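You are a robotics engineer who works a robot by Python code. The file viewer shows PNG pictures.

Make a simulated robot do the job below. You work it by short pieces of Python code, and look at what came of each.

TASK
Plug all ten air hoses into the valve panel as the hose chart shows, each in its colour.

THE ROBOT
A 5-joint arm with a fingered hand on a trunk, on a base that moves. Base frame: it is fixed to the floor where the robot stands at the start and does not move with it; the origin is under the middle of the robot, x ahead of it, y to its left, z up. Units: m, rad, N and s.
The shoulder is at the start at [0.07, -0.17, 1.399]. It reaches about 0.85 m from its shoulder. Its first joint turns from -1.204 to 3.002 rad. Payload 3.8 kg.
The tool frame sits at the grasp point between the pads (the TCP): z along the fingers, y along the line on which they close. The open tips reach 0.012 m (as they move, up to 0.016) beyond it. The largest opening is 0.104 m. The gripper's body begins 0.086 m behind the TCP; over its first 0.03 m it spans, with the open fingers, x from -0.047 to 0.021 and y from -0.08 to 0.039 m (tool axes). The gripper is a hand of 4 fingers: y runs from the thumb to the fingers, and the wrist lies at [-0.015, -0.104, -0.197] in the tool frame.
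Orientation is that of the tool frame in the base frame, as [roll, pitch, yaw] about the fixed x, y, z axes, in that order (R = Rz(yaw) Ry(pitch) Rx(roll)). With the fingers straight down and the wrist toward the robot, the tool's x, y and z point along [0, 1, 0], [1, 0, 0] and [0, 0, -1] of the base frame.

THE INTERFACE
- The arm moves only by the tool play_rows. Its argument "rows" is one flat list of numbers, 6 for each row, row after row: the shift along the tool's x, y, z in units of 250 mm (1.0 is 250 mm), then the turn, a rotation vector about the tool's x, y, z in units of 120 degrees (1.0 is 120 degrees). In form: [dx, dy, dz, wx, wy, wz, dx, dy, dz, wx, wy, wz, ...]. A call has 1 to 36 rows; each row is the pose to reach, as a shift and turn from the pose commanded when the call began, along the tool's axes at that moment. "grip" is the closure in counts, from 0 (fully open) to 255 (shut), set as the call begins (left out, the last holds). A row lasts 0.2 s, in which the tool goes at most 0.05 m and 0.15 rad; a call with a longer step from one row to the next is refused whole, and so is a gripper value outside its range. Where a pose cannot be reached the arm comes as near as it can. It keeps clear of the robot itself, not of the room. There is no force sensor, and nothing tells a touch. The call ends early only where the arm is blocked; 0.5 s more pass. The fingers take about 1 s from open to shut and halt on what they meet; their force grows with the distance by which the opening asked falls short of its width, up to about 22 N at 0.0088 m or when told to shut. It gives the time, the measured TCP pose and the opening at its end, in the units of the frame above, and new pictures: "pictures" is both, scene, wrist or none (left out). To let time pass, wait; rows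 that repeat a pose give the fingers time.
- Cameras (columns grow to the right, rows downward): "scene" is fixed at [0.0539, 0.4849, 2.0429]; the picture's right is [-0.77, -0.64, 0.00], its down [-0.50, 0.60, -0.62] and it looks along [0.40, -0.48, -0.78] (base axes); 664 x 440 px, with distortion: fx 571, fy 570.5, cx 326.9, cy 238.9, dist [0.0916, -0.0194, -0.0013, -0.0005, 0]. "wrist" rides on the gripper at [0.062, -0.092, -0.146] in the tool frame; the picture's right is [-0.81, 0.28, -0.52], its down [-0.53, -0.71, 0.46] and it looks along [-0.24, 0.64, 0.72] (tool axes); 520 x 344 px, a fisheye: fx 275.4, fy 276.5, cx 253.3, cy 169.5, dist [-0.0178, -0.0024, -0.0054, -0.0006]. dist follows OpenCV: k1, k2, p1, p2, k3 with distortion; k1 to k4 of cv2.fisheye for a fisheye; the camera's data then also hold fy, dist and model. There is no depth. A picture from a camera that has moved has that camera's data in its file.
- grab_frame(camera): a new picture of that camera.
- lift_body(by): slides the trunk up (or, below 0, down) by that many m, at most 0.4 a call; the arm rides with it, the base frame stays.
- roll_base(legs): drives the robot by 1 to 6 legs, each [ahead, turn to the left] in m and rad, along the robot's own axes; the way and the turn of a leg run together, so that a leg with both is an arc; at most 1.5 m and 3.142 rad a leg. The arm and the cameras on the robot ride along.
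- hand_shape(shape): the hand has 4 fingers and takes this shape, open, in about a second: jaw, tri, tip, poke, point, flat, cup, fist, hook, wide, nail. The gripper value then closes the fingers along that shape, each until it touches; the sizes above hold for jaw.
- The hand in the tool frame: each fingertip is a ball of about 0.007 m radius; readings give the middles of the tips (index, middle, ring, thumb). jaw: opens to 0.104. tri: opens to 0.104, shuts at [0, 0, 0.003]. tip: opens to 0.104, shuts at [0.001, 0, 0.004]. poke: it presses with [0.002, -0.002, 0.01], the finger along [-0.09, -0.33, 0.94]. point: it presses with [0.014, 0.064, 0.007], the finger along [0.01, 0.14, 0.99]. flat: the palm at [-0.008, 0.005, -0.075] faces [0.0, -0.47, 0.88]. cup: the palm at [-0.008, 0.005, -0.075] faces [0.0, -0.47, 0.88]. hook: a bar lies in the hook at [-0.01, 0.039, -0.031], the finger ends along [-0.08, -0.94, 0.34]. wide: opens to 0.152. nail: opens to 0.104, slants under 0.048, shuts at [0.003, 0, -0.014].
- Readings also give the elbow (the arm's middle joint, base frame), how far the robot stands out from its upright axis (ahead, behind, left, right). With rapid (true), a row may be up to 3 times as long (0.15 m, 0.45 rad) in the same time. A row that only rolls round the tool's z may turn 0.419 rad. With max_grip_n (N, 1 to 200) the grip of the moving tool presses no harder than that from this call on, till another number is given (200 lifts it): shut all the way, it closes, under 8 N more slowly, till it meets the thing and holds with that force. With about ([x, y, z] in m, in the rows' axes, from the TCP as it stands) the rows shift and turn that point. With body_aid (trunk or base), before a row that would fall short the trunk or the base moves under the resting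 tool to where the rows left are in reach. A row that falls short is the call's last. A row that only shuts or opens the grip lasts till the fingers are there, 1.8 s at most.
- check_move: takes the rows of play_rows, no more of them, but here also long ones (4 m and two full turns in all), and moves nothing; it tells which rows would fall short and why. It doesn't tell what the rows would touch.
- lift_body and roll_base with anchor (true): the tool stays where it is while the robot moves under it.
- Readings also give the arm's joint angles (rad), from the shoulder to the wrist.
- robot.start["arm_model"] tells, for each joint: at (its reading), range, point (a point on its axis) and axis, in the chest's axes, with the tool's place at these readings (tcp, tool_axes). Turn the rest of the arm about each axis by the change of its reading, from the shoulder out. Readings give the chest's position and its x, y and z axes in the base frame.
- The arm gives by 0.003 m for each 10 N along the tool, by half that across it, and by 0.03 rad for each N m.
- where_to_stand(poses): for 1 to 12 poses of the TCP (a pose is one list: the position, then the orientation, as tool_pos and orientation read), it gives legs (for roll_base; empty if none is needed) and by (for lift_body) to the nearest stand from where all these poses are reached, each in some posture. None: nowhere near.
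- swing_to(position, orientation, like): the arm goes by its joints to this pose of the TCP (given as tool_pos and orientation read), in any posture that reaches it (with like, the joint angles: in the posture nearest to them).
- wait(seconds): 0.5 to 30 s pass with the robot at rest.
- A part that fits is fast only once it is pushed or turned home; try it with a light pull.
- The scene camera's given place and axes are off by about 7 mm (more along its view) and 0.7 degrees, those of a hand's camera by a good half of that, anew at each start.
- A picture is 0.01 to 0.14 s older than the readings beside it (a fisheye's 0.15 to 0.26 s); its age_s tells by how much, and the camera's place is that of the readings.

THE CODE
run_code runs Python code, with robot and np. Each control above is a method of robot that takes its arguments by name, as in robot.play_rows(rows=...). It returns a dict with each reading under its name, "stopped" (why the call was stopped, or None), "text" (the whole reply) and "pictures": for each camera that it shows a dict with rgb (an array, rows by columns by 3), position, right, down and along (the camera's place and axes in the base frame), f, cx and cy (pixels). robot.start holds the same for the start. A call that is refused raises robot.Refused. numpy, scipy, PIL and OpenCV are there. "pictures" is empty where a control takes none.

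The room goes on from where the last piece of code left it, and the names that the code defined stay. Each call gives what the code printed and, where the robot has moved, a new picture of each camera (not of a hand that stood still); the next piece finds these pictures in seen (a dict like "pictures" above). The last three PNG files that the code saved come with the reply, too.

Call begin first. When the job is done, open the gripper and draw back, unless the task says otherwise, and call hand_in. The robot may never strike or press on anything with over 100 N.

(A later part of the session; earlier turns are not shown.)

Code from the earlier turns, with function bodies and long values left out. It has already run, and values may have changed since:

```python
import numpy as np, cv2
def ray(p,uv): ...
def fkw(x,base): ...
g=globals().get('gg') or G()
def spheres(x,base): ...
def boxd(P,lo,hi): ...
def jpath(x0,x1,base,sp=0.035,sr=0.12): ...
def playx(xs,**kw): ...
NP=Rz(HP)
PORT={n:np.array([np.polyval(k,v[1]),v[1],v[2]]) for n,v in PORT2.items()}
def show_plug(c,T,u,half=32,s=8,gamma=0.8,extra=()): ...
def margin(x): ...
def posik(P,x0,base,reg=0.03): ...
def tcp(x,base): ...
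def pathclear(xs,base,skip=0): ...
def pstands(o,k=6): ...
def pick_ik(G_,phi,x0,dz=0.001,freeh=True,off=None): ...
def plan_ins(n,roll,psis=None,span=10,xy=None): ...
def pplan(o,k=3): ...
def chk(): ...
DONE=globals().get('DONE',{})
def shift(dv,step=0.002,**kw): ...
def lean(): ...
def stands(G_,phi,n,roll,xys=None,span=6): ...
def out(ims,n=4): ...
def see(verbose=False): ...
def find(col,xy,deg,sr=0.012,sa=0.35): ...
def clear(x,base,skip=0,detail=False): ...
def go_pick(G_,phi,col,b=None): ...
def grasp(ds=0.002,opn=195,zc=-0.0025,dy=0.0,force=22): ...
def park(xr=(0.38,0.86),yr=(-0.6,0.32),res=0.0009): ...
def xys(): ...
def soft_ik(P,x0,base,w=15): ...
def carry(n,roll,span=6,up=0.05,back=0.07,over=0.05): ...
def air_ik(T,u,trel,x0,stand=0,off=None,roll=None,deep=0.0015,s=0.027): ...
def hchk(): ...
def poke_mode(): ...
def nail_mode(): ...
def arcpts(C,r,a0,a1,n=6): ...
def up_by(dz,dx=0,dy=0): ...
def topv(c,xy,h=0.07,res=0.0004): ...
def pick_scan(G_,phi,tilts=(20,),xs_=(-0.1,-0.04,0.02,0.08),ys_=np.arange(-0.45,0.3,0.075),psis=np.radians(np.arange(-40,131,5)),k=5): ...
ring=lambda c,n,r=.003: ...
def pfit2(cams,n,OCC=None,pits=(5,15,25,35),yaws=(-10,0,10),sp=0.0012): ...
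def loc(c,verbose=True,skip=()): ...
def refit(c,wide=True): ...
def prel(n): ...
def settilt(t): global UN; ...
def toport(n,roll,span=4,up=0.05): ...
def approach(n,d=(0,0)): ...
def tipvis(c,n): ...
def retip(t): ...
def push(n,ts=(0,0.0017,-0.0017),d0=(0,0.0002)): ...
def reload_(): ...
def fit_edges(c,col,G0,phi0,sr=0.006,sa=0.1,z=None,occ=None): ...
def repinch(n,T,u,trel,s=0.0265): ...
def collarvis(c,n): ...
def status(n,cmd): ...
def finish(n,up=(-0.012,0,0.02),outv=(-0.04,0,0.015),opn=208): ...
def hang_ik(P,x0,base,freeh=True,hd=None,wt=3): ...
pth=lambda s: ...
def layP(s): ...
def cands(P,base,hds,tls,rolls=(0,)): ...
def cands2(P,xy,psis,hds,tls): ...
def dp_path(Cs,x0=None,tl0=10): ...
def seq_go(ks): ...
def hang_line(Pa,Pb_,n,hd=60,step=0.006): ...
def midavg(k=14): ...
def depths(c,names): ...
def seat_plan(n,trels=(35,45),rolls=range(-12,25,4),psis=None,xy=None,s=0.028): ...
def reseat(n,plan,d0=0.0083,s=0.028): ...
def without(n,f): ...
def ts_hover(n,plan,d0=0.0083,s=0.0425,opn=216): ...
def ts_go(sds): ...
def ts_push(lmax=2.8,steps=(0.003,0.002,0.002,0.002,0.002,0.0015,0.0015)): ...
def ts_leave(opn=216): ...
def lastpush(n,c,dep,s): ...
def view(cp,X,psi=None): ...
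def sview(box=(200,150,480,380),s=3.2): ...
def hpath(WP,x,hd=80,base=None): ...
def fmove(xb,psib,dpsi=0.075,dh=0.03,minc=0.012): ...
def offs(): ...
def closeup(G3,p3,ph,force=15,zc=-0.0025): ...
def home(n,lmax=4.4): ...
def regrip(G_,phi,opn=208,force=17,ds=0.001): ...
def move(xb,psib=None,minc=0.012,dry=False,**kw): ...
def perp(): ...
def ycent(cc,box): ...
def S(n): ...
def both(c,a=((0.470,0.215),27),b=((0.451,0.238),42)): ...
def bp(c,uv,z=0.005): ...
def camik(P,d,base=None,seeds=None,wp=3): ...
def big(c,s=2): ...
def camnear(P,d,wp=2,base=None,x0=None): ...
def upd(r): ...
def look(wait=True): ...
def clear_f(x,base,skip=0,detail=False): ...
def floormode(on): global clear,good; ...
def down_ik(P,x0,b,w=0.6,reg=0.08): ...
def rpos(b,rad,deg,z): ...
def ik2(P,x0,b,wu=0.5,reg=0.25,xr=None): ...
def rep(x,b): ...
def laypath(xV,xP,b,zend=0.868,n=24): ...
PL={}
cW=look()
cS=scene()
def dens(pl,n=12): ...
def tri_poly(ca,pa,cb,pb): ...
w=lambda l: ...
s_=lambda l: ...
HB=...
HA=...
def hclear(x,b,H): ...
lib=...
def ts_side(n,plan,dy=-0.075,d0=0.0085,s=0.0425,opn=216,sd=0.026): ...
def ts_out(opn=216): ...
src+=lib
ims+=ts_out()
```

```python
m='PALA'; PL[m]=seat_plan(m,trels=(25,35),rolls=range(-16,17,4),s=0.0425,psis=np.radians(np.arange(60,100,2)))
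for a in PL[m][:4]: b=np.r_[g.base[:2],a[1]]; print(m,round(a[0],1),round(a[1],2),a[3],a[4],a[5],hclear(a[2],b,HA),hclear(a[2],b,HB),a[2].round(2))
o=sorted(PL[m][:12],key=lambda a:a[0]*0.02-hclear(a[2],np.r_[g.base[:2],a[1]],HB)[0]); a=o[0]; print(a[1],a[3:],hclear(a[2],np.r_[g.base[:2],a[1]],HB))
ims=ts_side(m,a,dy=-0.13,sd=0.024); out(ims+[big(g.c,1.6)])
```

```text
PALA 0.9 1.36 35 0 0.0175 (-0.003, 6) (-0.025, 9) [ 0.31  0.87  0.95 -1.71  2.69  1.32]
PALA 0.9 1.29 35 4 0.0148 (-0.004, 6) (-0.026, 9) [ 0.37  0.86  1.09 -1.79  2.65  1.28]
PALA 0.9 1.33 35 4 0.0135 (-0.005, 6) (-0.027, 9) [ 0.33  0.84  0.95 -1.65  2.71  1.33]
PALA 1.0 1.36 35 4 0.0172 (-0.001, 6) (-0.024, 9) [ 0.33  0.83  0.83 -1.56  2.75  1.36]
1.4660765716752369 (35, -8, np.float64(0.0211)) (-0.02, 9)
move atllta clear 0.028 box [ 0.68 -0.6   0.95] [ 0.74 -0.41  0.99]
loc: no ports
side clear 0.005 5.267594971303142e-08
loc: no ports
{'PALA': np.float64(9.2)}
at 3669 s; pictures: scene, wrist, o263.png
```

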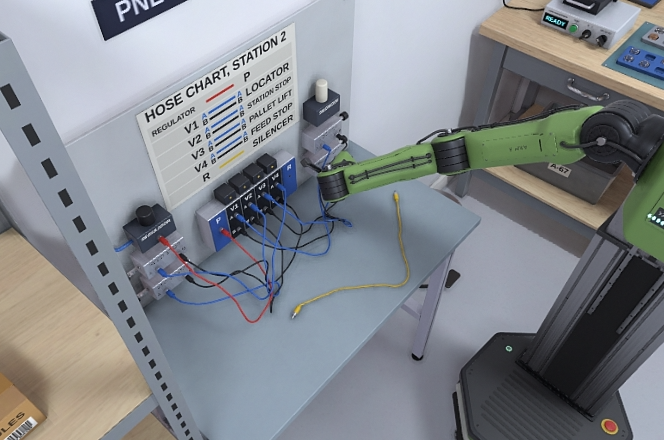

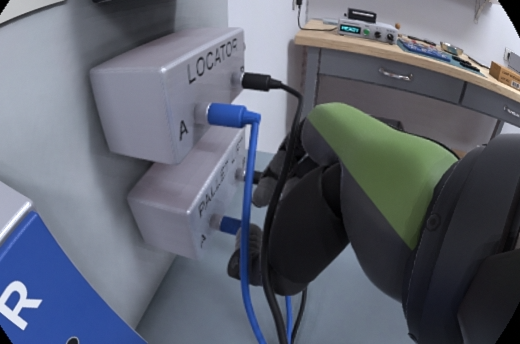

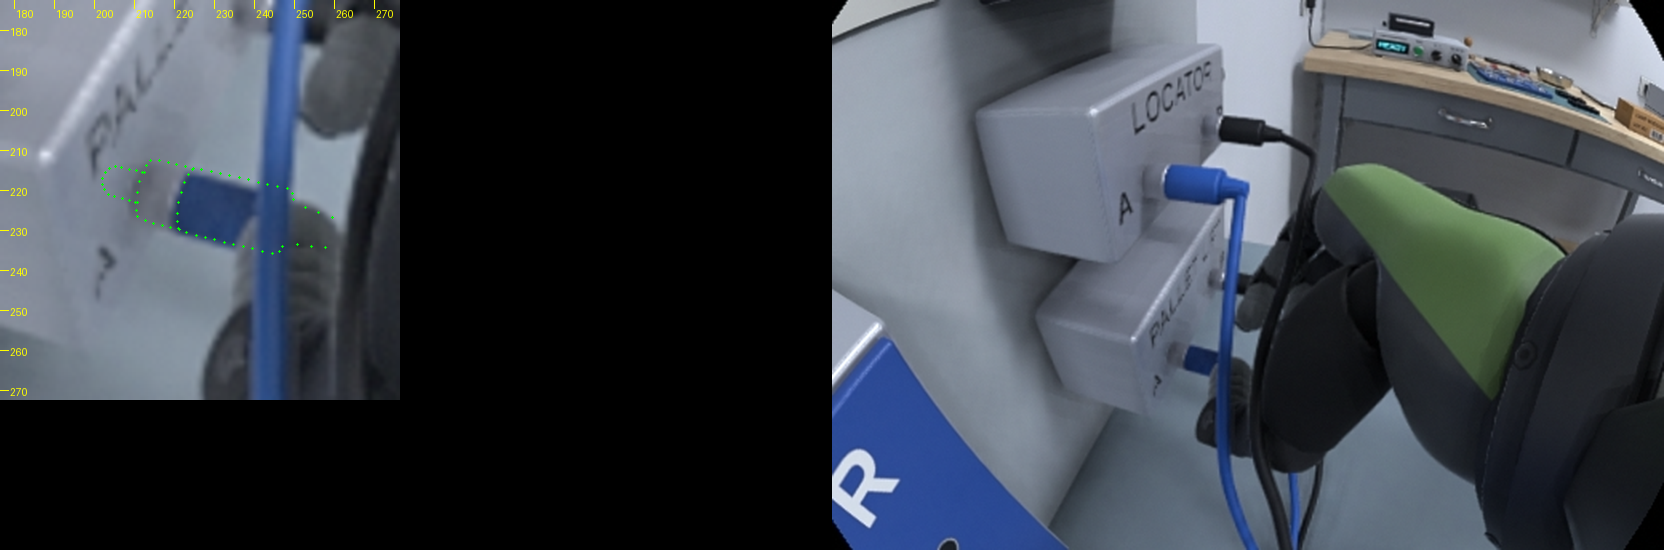

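```python
ims=ts_go((0.012,0.0)); out(ims+[big(g.c,1.6)])
```

```text
loc: no ports
loc: no ports
pinch pt [  2.3  -0.7 -14.4] mid [  2.1  -1.2 -14.1] clear 0.018 {'PALA': np.float64(9.0)}
at 3672 s; pictures: scene, wrist, o264.png
```

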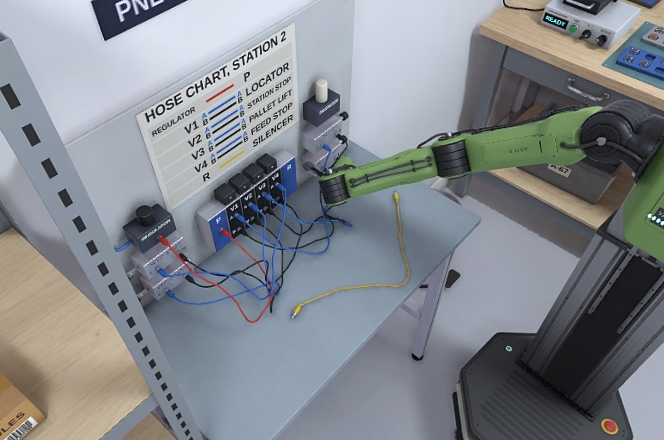

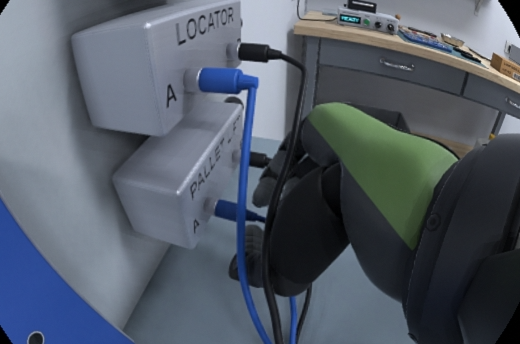

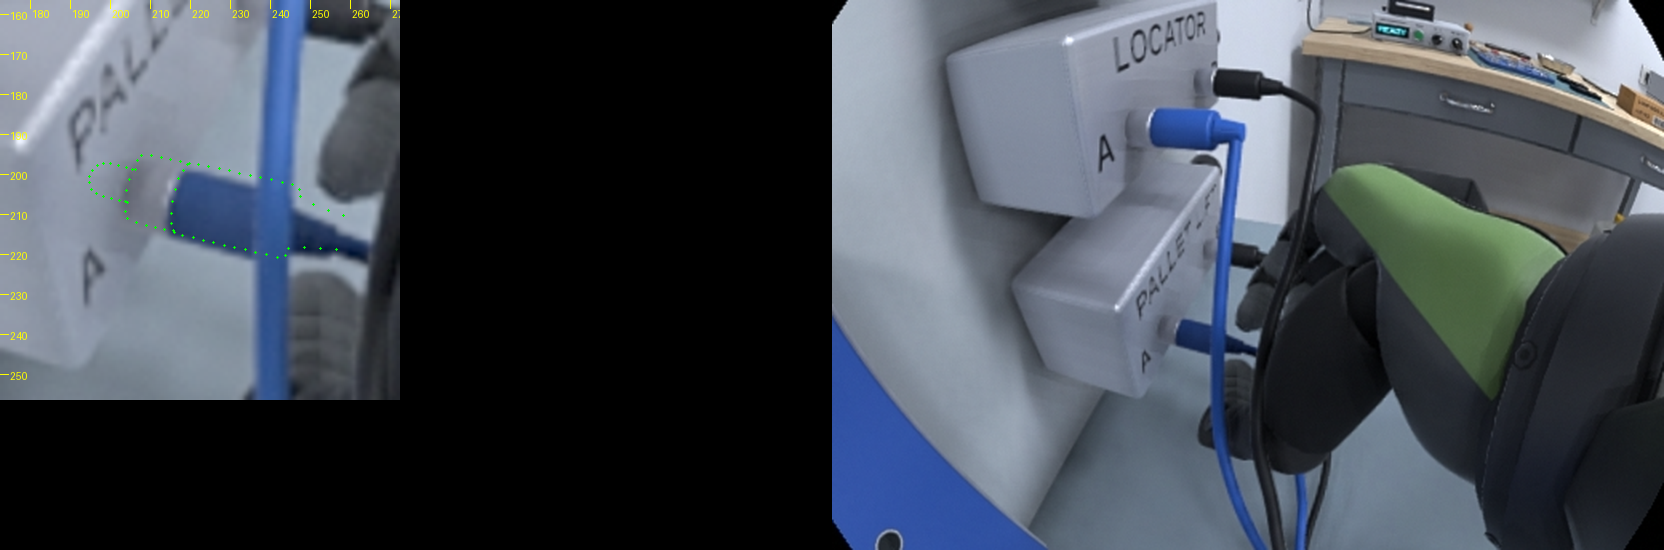

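```python
ims=ts_push(lmax=2.5)
n,T,u,trel,s=g.ts
shift((-max(0.002,(lean()-g.l0)*0.0028+0.001),0,0)); upd(robot.play_rows(rows=[0]*6*2,grip=216)); see()
ims+=ts_go((0.012,0.024))
xs=jpath(g.x,np.r_[g.xw[:5],g.x[5]],g.base,0.01,0.05); print(pathclear(xs,g.base,2)); playx(xs); c=see(True); print(depths(c,['LOCA','LOCB','PALA','PALB'])); out(ims)
```

```text
idx [  3.8   5.5 -13.7] th [  3.1  -9.  -15.4] gap 14.6 {'PALA': np.float64(10.1)} lean 0.4
cmd 3.0 hand [ 8.9 -0.1  0.8] depth 10.4 lean 1.2 gap 14.6
cmd 5.0 hand [8.9 0.1 0.3] depth 10.1 lean 1.8 gap 14.6
cmd 7.0 hand [ 9.4 -0.3  1.4] depth 10.5 lean 2.7 gap 14.6
loc: no ports
loc: no ports
pinch pt [-11.2  -0.5   5. ] mid [  3.3   0.3 -14.6] clear 0.013 {'PALA': np.float64(10.3)}
0.005049385700830907
loc: no ports
{'LOCB': np.float64(9.1), 'PALB': np.float64(9.7)}
at 3689 s; pictures: scene, wrist, o265.png
```

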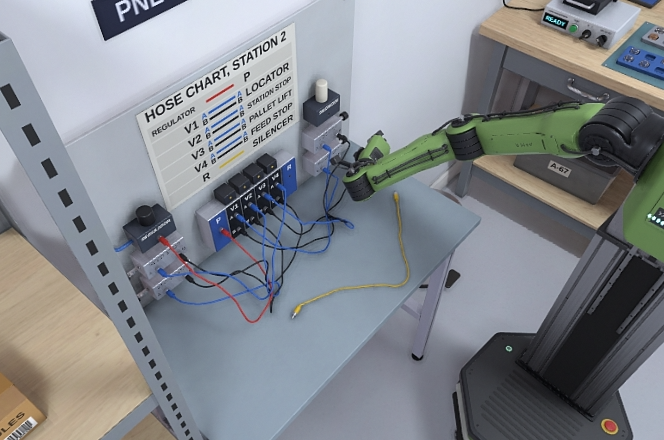

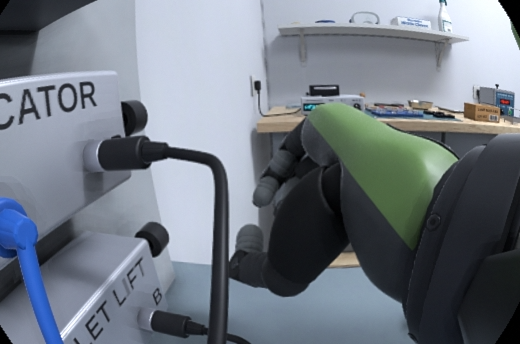

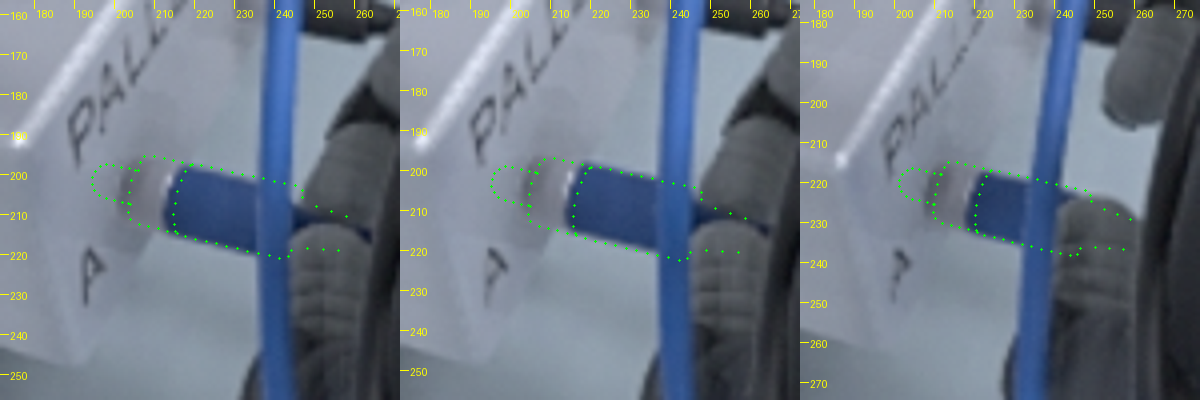

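```python
g.sp,g.sr=0.03,0.1; up_by(0.01,-0.08,-0.01); up_by(0.07,-0.02,0)
park((0.38,0.86),(-0.6,0.2),0.0008); print(g.base)
```

```text
[-0.0009 -0.547   0.303 ]
at 3700 s; pictures: scene, wrist, o266.png
```

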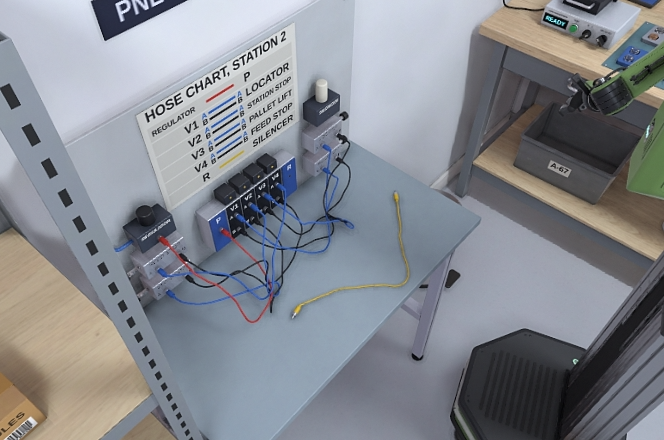

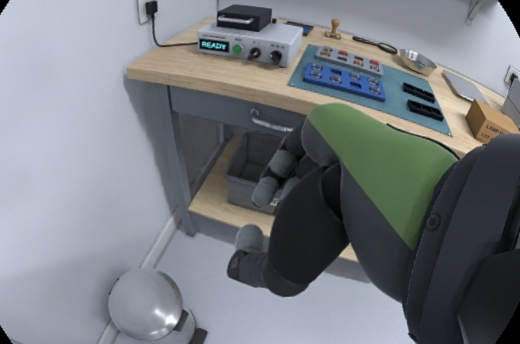

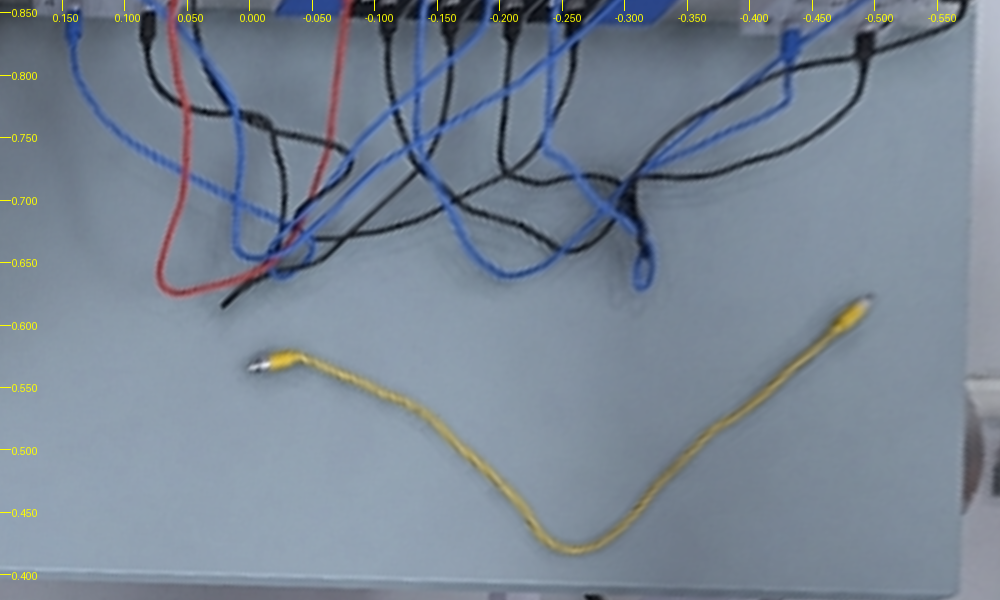

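```python
settilt(21); pk=find('yellow',(0.572,-0.025),100); pk2=find('yellow',(0.607,-0.48),-45)
for roll in (15,5):
    o=stands(*pk[:2],'R',roll,xys(),span=3); print(roll); pstands(o,4)
    if roll==15: o15=o
```

```text
yellow [ 0.5722 -0.0235] 95
yellow [ 0.6053 -0.4773] -47
15
1.99 [ 0.05 -0.22  0.79] 0.74 [ 0.07  0.21  2.   -1.38  0.88  1.25] [ 0.46  0.55  1.17 -1.65  2.24  1.42] 15
2.23 [ 0.09 -0.15  0.74] 0.61 [-0.26  0.25  1.91 -0.94  0.93  1.35] [ 0.34  0.52  1.31 -1.62  2.2   1.44] 15
2.26 [ 0.   -0.22  0.87] 0.79 [ 0.03  0.28  1.27 -0.62  1.    1.44] [ 0.61  0.61  0.9  -1.53  2.18  1.4 ] 15
2.31 [ 0.05 -0.15  0.87] 0.61 [-0.22  0.36  1.53 -0.64  1.11  1.44] [ 0.48  0.55  1.21 -1.65  2.12  1.4 ] 15
5
1.98 [ 0.09 -0.15  0.74] 0.74 [-0.26  0.25  1.91 -0.94  0.93  1.35] [ 0.24  0.66  1.41 -1.78  2.27  1.41] 5
2.16 [ 0.   -0.22  0.92] 0.92 [ 0.02  0.32  1.27 -0.62  1.06  1.44] [ 0.51  0.76  1.03 -1.71  2.2   1.36] 5
2.2 [ 0.05 -0.15  0.87] 0.79 [-0.22  0.36  1.53 -0.64  1.11  1.44] [ 0.33  0.68  1.17 -1.63  2.24  1.42] 5
2.27 [ 0.  -0.3  1. ] 1.05 [ 0.13  0.36  1.58 -1.06  1.12  1.34] [ 0.53  0.76  0.9  -1.68  2.3   1.38] 5
at 3700 s; pictures: none, as the robot has not moved
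```

```python
ims=[go_pick(*pk,o15[0][1])]; print(g.base,g.x.round(2)); out(ims+[big(g.c,1.5)])
```

```text
legs [[0.0, 1.11], [0.33, 0.0], [0.0, -0.63]]
move altaltaltalt clear 0.045 box [ 0.52 -0.34  0.98] [ 0.58 -0.06  1.05]
plug [ 0.5721 -0.0236  0.8563] 101.1 moved [-0.1 -0.1  0. ]
[ 0.0488 -0.2307  0.805 ] [-0.05  0.32  2.   -1.25  0.99  1.31]
at 3717 s; pictures: scene, wrist, o267.png
```

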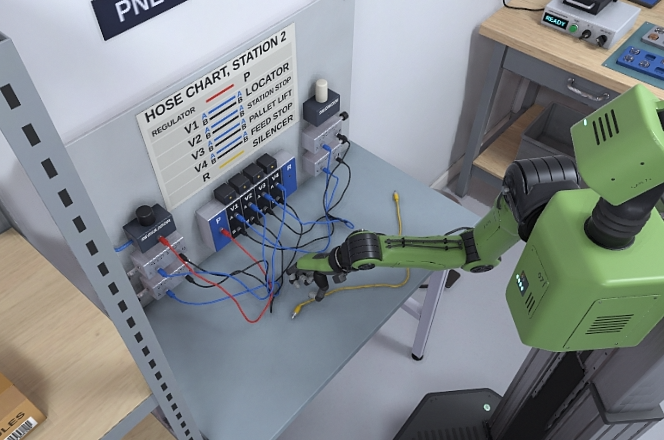

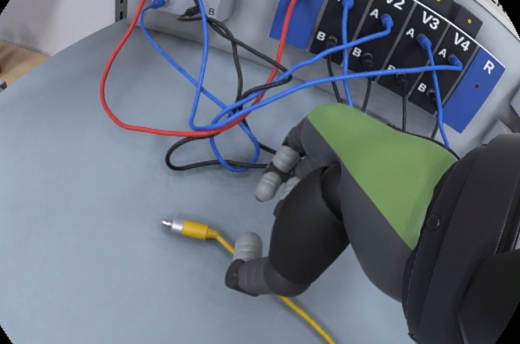

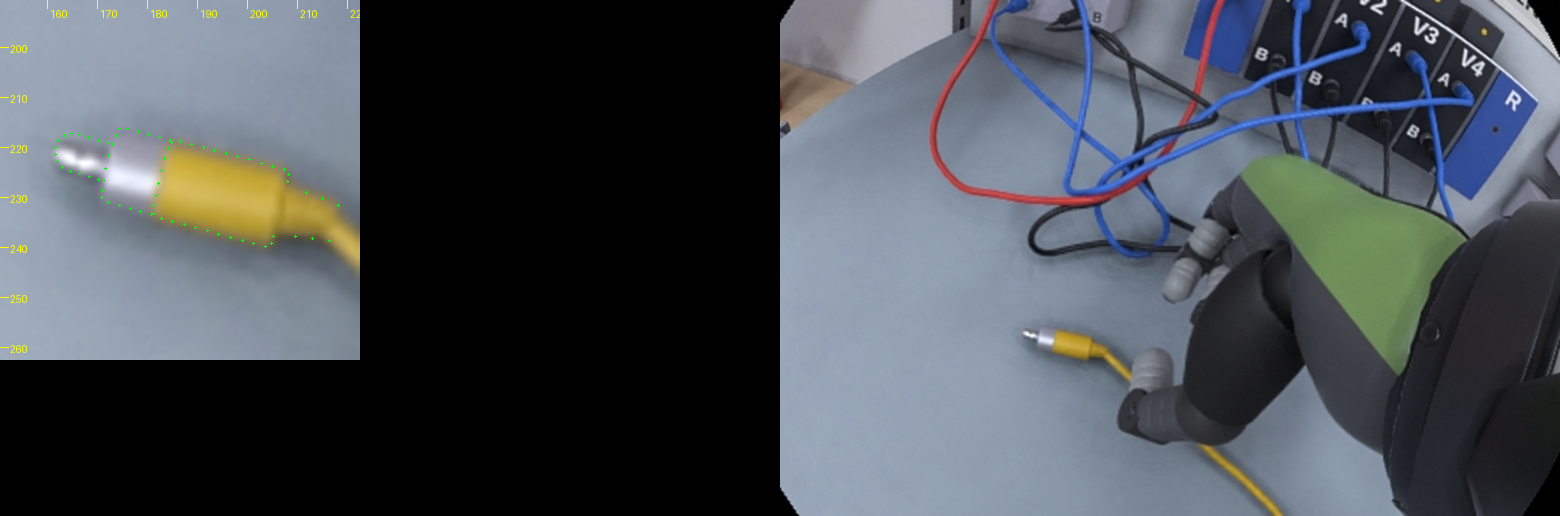

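```python
ims=grasp(ds=0.001,opn=198,force=15,back=0); out(ims)
o=plan_ins('R',15,span=3); pplan(o,3)
```

```text
refit [0.2 0.  0. ] 3.9
trunk fix [-0.   0.  -0.  -0.2  4.1 -0.6] -0.0074
down [-0.   0.  -0.  -0.2  4.1 -0.6] [0.8576, 0.8602]
down2 [0.8576, 0.8582]
shut idx [  4.    9.1 -13.6] th [  2.2 -12.2 -16. ] gap 21.5 G [  2.2  -3.1 -13.7] tilt 16.4 yaw 4.3 tip [27.  -1.1 -6.4]
priors [  2.2  -3.8 -13.3] [  2.2  -3.4 -11.6]
up idx [  3.5   8.6 -14. ] th [  2.7 -13.1 -14.7] gap 21.7 G [  1.7  -3.6 -12.6] tilt 19.8 yaw 4.7 tip [26.1 -1.5 -3.8]
0.71 0.73 [ 0.4178  0.5478  1.2412 -1.6236  2.1953  1.4142] (14, 15.0, 15.4, 0.013)
0.97 0.77 [ 0.3852  0.5439  1.098  -1.4693  2.243   1.4644] (14, 15.0, 15.5, 0.013)
1.22 0.8 [ 0.3644  0.5596  1.0404 -1.4211  2.2712  1.482 ] (13, 13.8, 14.3, 0.013)
at 3734 s; pictures: scene, wrist, o268.png
```

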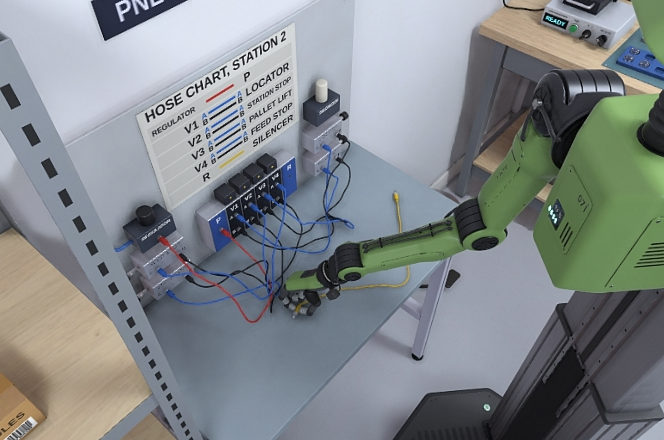

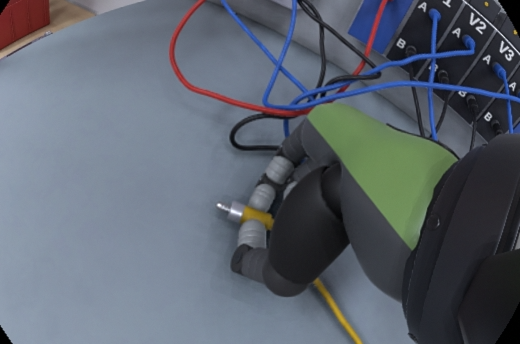

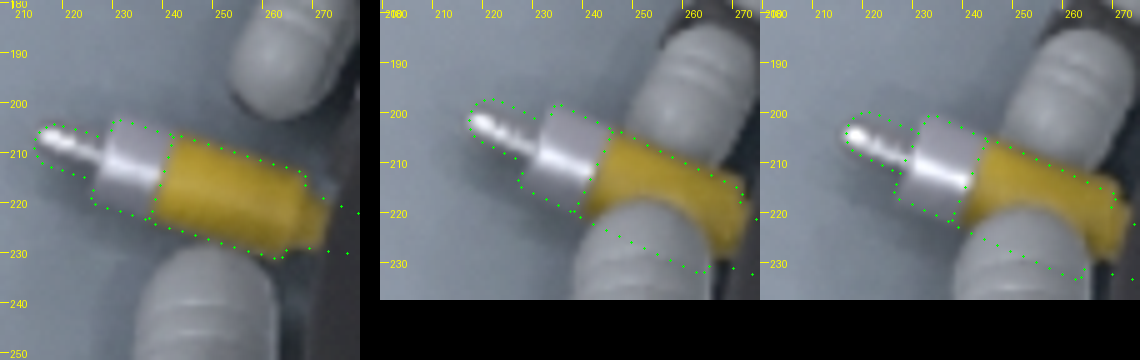

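```python
g.via=(-0.01,0,0.03); n='R'; ims=toport(n,15,span=3); out(ims)
```

```text
0.71 0.73 [ 0.4641  0.5528  1.2496 -1.7252  2.2327  1.3929] (14, 15.0, 15.5, 0.014)
clearance -0.00790204789540841
Traceback (most recent call last):
  File "code424", line 1, in <module>
    g.via=(-0.01,0,0.03); n='R'; ims=toport(n,15,span=3); out(ims)
                                     ~~~~~~^^^^^^^^^^^^^
Exception: no path -0.005530683734530584 [ 0.509  -0.2564  0.8806] [ 0.6537 -0.0349  1.0793]
at 3734 s; pictures: none, as the robot has not moved
```

```python
print(g.x.round(3),g.base,tcp(g.x,g.base).round(3)); print(clear(g.x,g.base,0,True).round(3),round(clear(g.x,g.base),4))
P,rr,Pb=spheres(g.x,g.base); print((boxd(Pb[:-1],(-.15,-.16,-1.5),(.2,.16,.45))-rr[:-1]).round(3)); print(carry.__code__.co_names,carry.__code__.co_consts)
```

```text
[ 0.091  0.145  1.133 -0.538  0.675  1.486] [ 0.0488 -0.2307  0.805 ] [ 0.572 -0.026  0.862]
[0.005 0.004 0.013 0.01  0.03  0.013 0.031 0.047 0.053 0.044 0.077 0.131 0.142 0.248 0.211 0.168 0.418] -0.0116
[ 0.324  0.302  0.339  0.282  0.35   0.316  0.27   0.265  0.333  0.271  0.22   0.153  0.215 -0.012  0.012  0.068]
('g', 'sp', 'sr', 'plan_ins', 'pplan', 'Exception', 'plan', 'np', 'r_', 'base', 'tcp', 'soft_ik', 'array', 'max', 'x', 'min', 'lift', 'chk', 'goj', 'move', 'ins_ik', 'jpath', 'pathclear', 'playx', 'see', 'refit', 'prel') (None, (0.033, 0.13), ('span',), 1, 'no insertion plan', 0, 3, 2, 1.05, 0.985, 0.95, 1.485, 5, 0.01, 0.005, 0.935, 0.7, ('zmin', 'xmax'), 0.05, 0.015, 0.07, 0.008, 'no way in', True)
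at 3734 s; pictures: none, as the robot has not moved
```

```python
xa=posik(np.array([0.575,-0.05,0.95]),np.r_[0.0,0.32,1.45,-0.8,1.05,g.x[5]],g.base)[0]
xb=posik(np.array([0.61,-0.12,1.03]),np.r_[0.1,0.48,1.6,-1.3,1.6,g.x[5]],g.base)[0]
xs=jpath(g.x,xa,g.base,0.02,0.08)+jpath(xa,xb,g.base,0.03,0.12)
for x in xs[::2]+[xs[-1]]: p,R=fkw(x,g.base); print(x.round(2),tcp(x,g.base).round(3),(R@g.uh).round(2),round(clear(x,g.base),3))
```

```text
[ 0.06  0.16  1.22 -0.59  0.75  1.49] [ 0.576 -0.031  0.878] [-0.21  0.98 -0.03] -0.006
[-0.    0.2   1.4  -0.7   0.9   1.49] [ 0.578 -0.04   0.912] [-0.11  0.99  0.04] 0.005
[-0.07  0.23  1.58 -0.81  1.05  1.49] [ 0.576 -0.05   0.95 ] [-0.01  0.99  0.1 ] 0.016
[-0.06  0.3   1.69 -1.04  1.26  1.49] [ 0.594 -0.076  0.979] [0.19 0.98 0.09] 0.039
[-0.04  0.37  1.8  -1.28  1.48  1.49] [ 0.607 -0.104  1.012] [0.39 0.92 0.06] 0.061
[-0.04  0.4   1.85 -1.4   1.58  1.49] [ 0.611 -0.12   1.029] [0.5  0.87 0.04] 0.072
at 3734 s; pictures: none, as the robot has not moved
```

```python
assert playx(xs); chk(); print(g.x.round(2)); g.via=None; n='R'; ims=toport(n,15,span=3,up=0); out(ims)
```

```text
[-0.04  0.4   1.86 -1.4   1.59  1.49]
0.71 0.73 [ 0.4641  0.5528  1.2496 -1.7252  2.2327  1.3929] (14, 15.0, 15.5, 0.014)
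move alttla clear 0.081 box [ 0.62 -0.26  0.99] [ 0.65 -0.13  1.08]
loc 1 [-0.2 -0.2 -0. ] hand G [  1.7  -2.4 -11.5] tilt 20.8 yaw 0.0 tip [26.  -2.4 -2.3]
tip [-52.8   5.6  -3.7] axis [ 0.4 -1. ] gap 20.6
final roll 15.6 clear 0.011 err 0.00 elbow 1.20
loc: no ports
hand G [  1.5  -2.3 -11.2] tilt 20.7 yaw 0.2 tip [25.8 -2.2 -2. ]
loc: no ports
hand G [  1.6  -2.3 -11.3] tilt 20.6 yaw 0.4 tip [25.9 -2.1 -2.1]
loc: no ports
tip [-3.6 -0.4  0.8] axis [ 0. -0.] gap 20.6
at 3751 s; pictures: scene, wrist, o269.png
```

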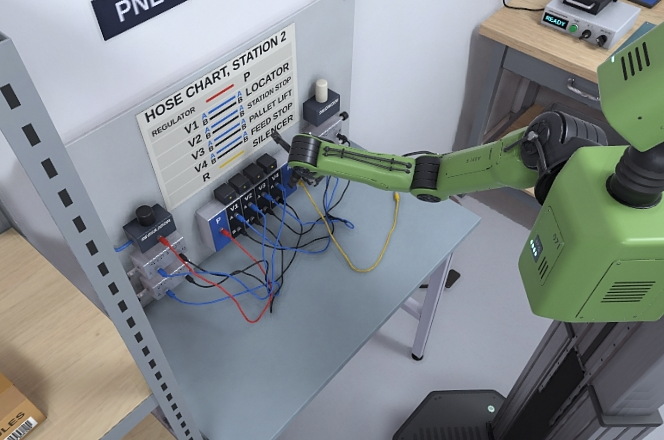

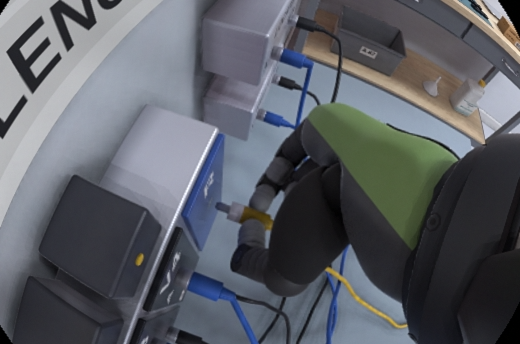

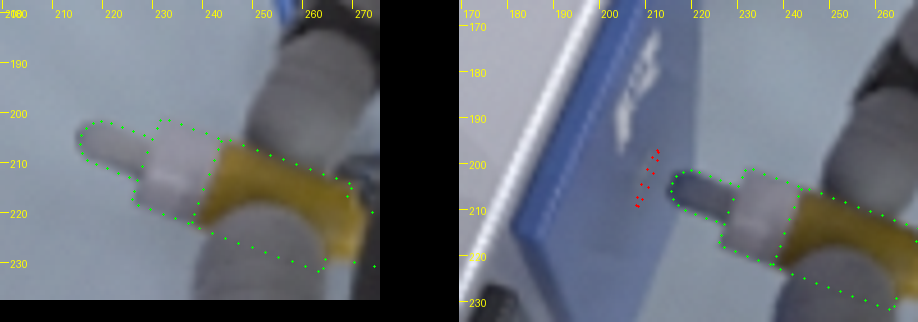

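```python
g.u0=g.uh.copy(); ims,ok=push(n,ts=(-0.0012,0.0005,-0.0028),d0=(0.0003,0.0005)); print(ok)
if ok: ims+=finish(n)
out(ims)
```

```text
cmd 3.8 hand [3.2 0.7 0.8] slip 1.3 side -1.0 depth 1.9 lean 0.4 gap 19.9
cmd 6.3 hand [5.  0.3 0.5] slip 1.5 side 0.0 depth 3.5 lean 0.9 gap 19.9
pivot roll 14.7 -> 16.5
cmd 9.3 hand [ 6.1  0.3 -0. ] slip 2.3 side -0.5 depth 3.8 lean 1.2 gap 21.0
cmd 12.3 hand [7.  1.1 0.8] slip 2.5 side -0.5 depth 4.5 lean 1.6 gap 21.3
cmd 14.3 hand [8.  0.5 0.7] slip 3.0 side 0.0 depth 5.0 lean 2.1 gap 20.5
cmd 16.3 hand [11.1  0.6  1. ] slip 3.0 side 0.0 depth 8.1 lean 1.6 gap 20.5
cmd 18.3 hand [11.8  0.7  0.7] slip 3.3 side -1.0 depth 8.6 lean 2.1 gap 21.5
cmd 20.1 hand [12.3  0.8  1.1] slip 3.3 side -1.0 depth 9.1 lean 2.4 gap 20.5
cmd 21.9 hand [14.3  1.3  1.7] slip 5.2 side -0.5 depth 9.1 lean 2.6 gap 20.6
cmd 23.7 hand [15.5  1.4  0.6] slip 5.8 side 0.0 depth 9.8 lean 3.1 gap 20.6
True
cmd 14.2 hand [13.2  0.8  0.7] slip 4.5 side -0.5 depth 8.7 lean 0.2 gap 19.7
loc: no ports
R depth 9.2 mm
at 3772 s; pictures: scene, wrist, o270.png
```

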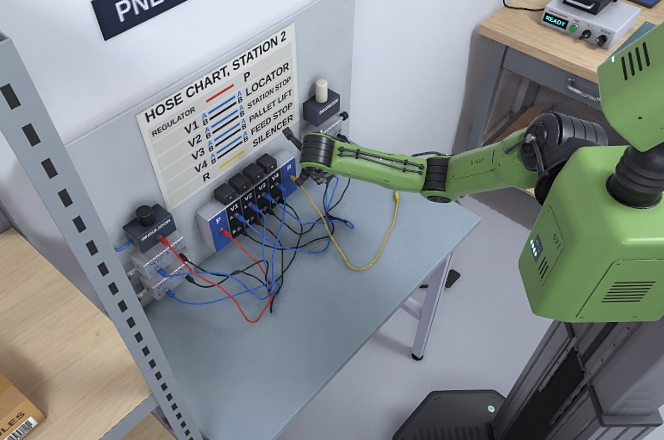

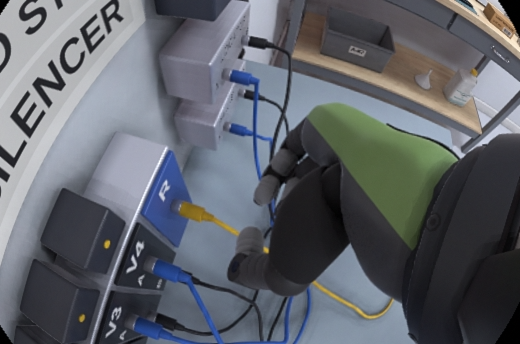

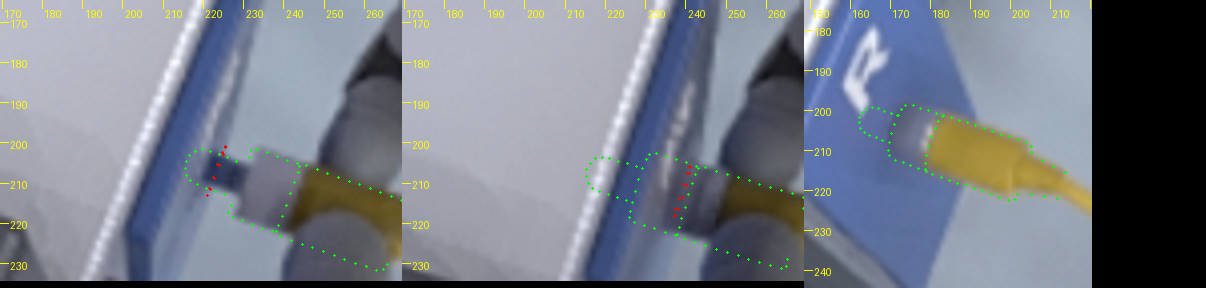

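```python
m='R'; PL[m]=seat_plan(m,trels=(25,35,45),rolls=range(-24,25,4),s=0.0425,psis=np.radians(np.arange(20,80,2))); print([(round(float(a[0]),1),round(float(a[1]),2),a[3],a[4],float(a[5])) for a in PL[m][:3]])
ims=ts_hover(m,PL[m][0],d0=0.009); ims+=ts_go((0.026,0.012)); out(ims[-1:]+[big(g.c,1.4)])
```

```text
[(0.6, 0.73, 35, 24, 0.0139), (0.6, 0.7, 35, 24, 0.0139), (0.6, 0.77, 45, 24, 0.0142)]
move lat clear 0.039 box [ 0.74 -0.27  1.03] [ 0.74 -0.26  1.05]
loc: no ports
{'R': np.float64(9.1)}
loc: no ports
loc: no ports
pinch pt [-4.5  0.3 -4.5] mid [  3.   -0.5 -13.9] clear 0.030 {'R': np.float64(9.4)}
at 3779 s; pictures: scene, wrist, o271.png
```

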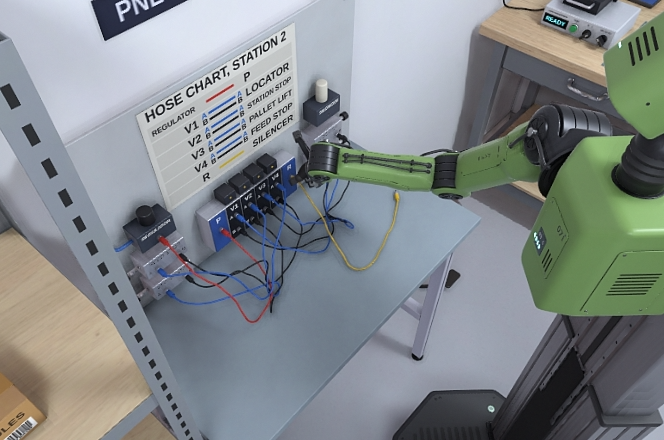

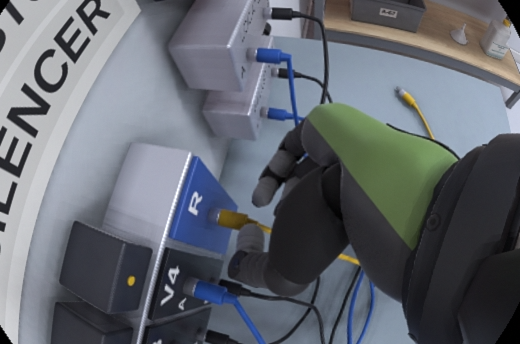

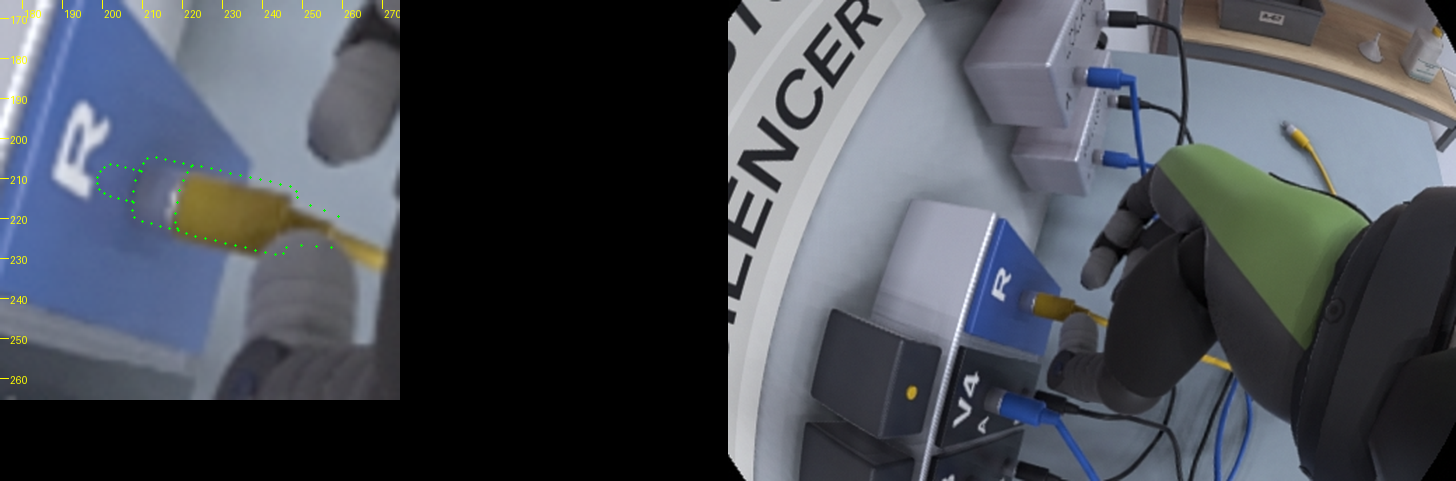

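```python
ims=ts_go((0.0,)); ims+=ts_push(lmax=2.5); ims+=ts_leave(); out(ims)
park((0.38,0.86),(-0.6,0.2),0.0008); print(g.base)
```

```text
loc: no ports
pinch pt [  1.5  -0.9 -13. ] mid [  3.   -0.5 -13.9] clear 0.022 {'R': np.float64(9.5)}
idx [  3.5   5.6 -13.7] th [  1.7  -9.6 -14.9] gap 15.4 {'R': np.float64(9.0)} lean 0.3
cmd 3.0 hand [ 9.1 -1.6 -0.6] depth 9.7 lean 1.3 gap 15.4
cmd 5.0 hand [ 9.1 -1.2  0.2] depth 10.0 lean 1.7 gap 15.4
cmd 7.0 hand [ 9.2 -0.6  0.2] depth 10.1 lean 2.4 gap 15.7
cmd 9.0 hand [ 9.1 -1.  -0. ] depth 9.9 lean 2.9 gap 15.7
loc: no ports
loc: no ports
pinch pt [-15.7  -0.8   9.3] mid [  2.6  -0.  -14.6] clear 0.033 {'R': np.float64(9.9)}
loc: no ports
{'V4B': np.float64(10.5), 'V4A': np.float64(10.1), 'LOCB': np.float64(9.9), 'LOCA': np.float64(10.3), 'PALB': np.float64(10.9), 'PALA': np.float64(10.0), 'R': np.float64(10.2)}
[ 0.0501 -0.2274  0.297 ]
at 3801 s; pictures: scene, wrist, o272.png, o273.png
```

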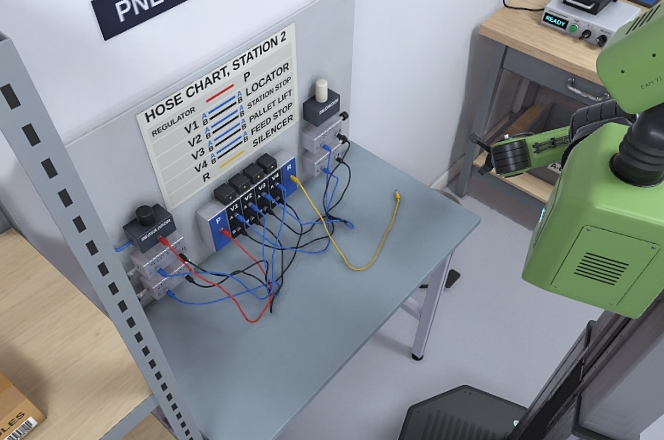

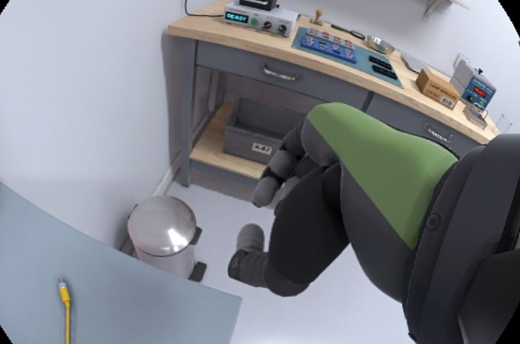

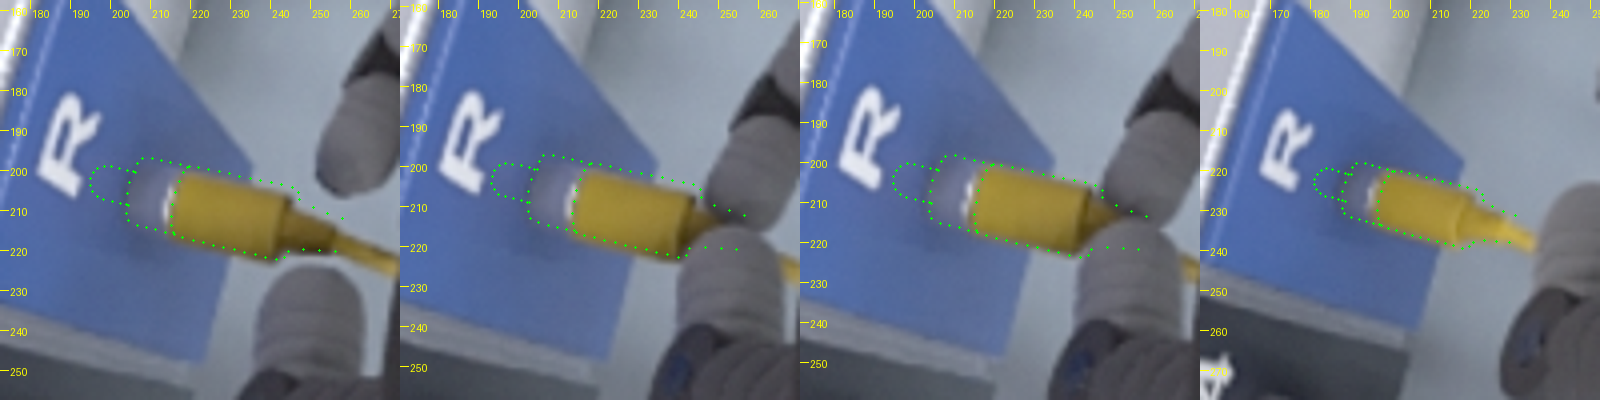

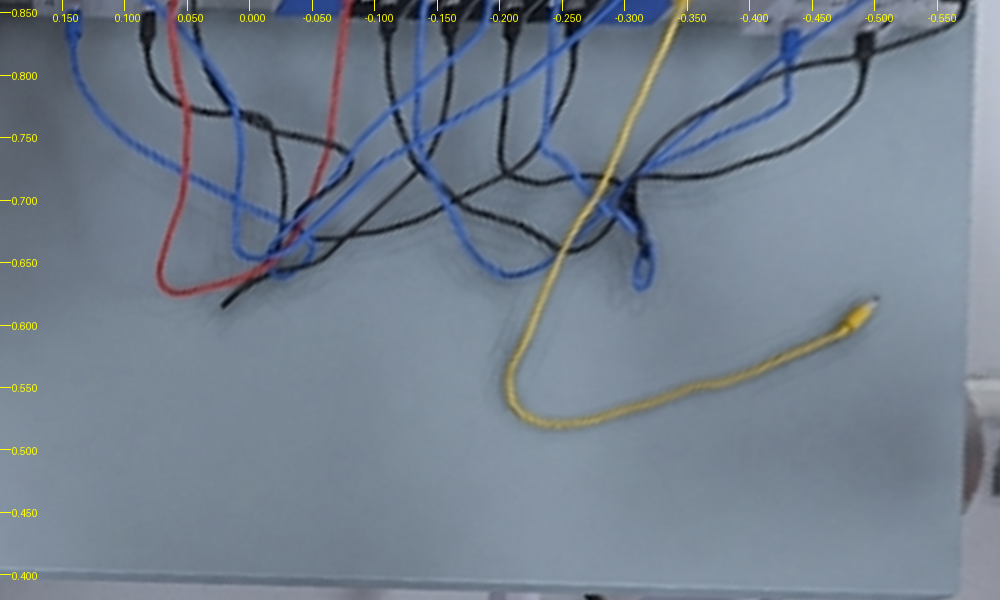

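```python
pk=find('yellow',(0.605,-0.484),-47)
XY=[tuple(g.base[:2])]+[(x,y) for x in(-0.06,0,0.04) for y in np.arange(-0.68,-0.2,0.06)]
OO={}
for roll in (0,10):
    OO[roll]=stands(*pk[:2],'SIL',roll,XY,span=3); print(roll); pstands(OO[roll],5)
```

```text
yellow [ 0.6042 -0.4822] -49
0
2.88 [ 0.04 -0.2   0.57] 0.65 [ 0.24  0.56  0.97 -1.77  2.83  1.4 ] [ 0.39  0.79  1.32 -1.78  2.03  1.44] 0
3.08 [ 0.   -0.26  0.65] 0.79 [ 0.35  0.56  0.91 -1.85  2.85  1.37] [ 0.48  0.84  1.18 -1.78  2.05  1.42] 0
3.09 [ 0.   -0.2   0.61] 0.7 [ 0.36  0.6   0.79 -1.71  2.79  1.38] [ 0.54  0.86  1.19 -1.78  1.93  1.38] 0
3.13 [ 0.05 -0.23  0.57] 0.65 [ 0.2   0.54  1.14 -1.91  2.86  1.38] [ 0.37  0.73  1.33 -1.76  2.09  1.46] 3
3.54 [ 0.04 -0.26  0.61] 0.74 [ 0.23  0.52  1.11 -1.93  2.89  1.38] [ 0.36  0.78  1.34 -1.83  2.12  1.44] 0
10
2.88 [ 0.   -0.26  0.65] 0.65 [ 0.35  0.56  0.91 -1.85  2.85  1.37] [ 0.62  0.69  1.11 -1.7   2.    1.43] 10
2.9 [ 0.04 -0.2   0.57] 0.52 [ 0.24  0.56  0.97 -1.77  2.83  1.4 ] [ 0.53  0.64  1.24 -1.68  1.96  1.46] 10
3.07 [ 0.   -0.2   0.61] 0.61 [ 0.36  0.6   0.79 -1.71  2.79  1.38] [ 0.64  0.75  1.14 -1.72  1.9   1.4 ] 7
3.11 [ 0.04 -0.26  0.61] 0.61 [ 0.23  0.52  1.11 -1.93  2.89  1.38] [ 0.5   0.64  1.29 -1.76  2.05  1.46] 10
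4.07 [-0.06 -0.32  0.79] 0.87 [ 0.53  0.63  0.69 -1.85  2.84  1.33] [ 0.87  0.9   0.91 -1.78  1.91  1.32] 10
at 3801 s; pictures: none, as the robot has not moved
```

```python
ims=[go_pick(*pk,OO[0][0][1])]; print(g.base,g.x.round(2)); out(ims+[big(g.c,1.5)])
G2,p2,_=g.pk; x,e=pick_ik(G2,p2,np.r_[g.x[:5],g.x[5]-0.04],dz=0,off=offs()); print(x.round(2),e.round(1),margin(x))
```

```text
legs [[0.0, 0.01], [-0.14, 0.0], [0.0, 0.21], [0.14, 0.0], [0.0, 0.04]]
move latlatlat clear 0.071 box [ 0.46 -0.46  0.96] [ 0.58 -0.42  1.08]
plug [ 0.6054 -0.4823  0.8563] -45.6 moved [ 1.2 -0.1  0. ]
[ 0.0362 -0.1988  0.558 ] [ 0.18  0.52  1.17 -1.9   2.88  1.42]
[ 0.2   0.57  1.1  -1.82  2.78  1.38] [-0.  0.  0. -0. -0.  0.] 0.1870977090720538
at 3815 s; pictures: scene, wrist, o274.png
```

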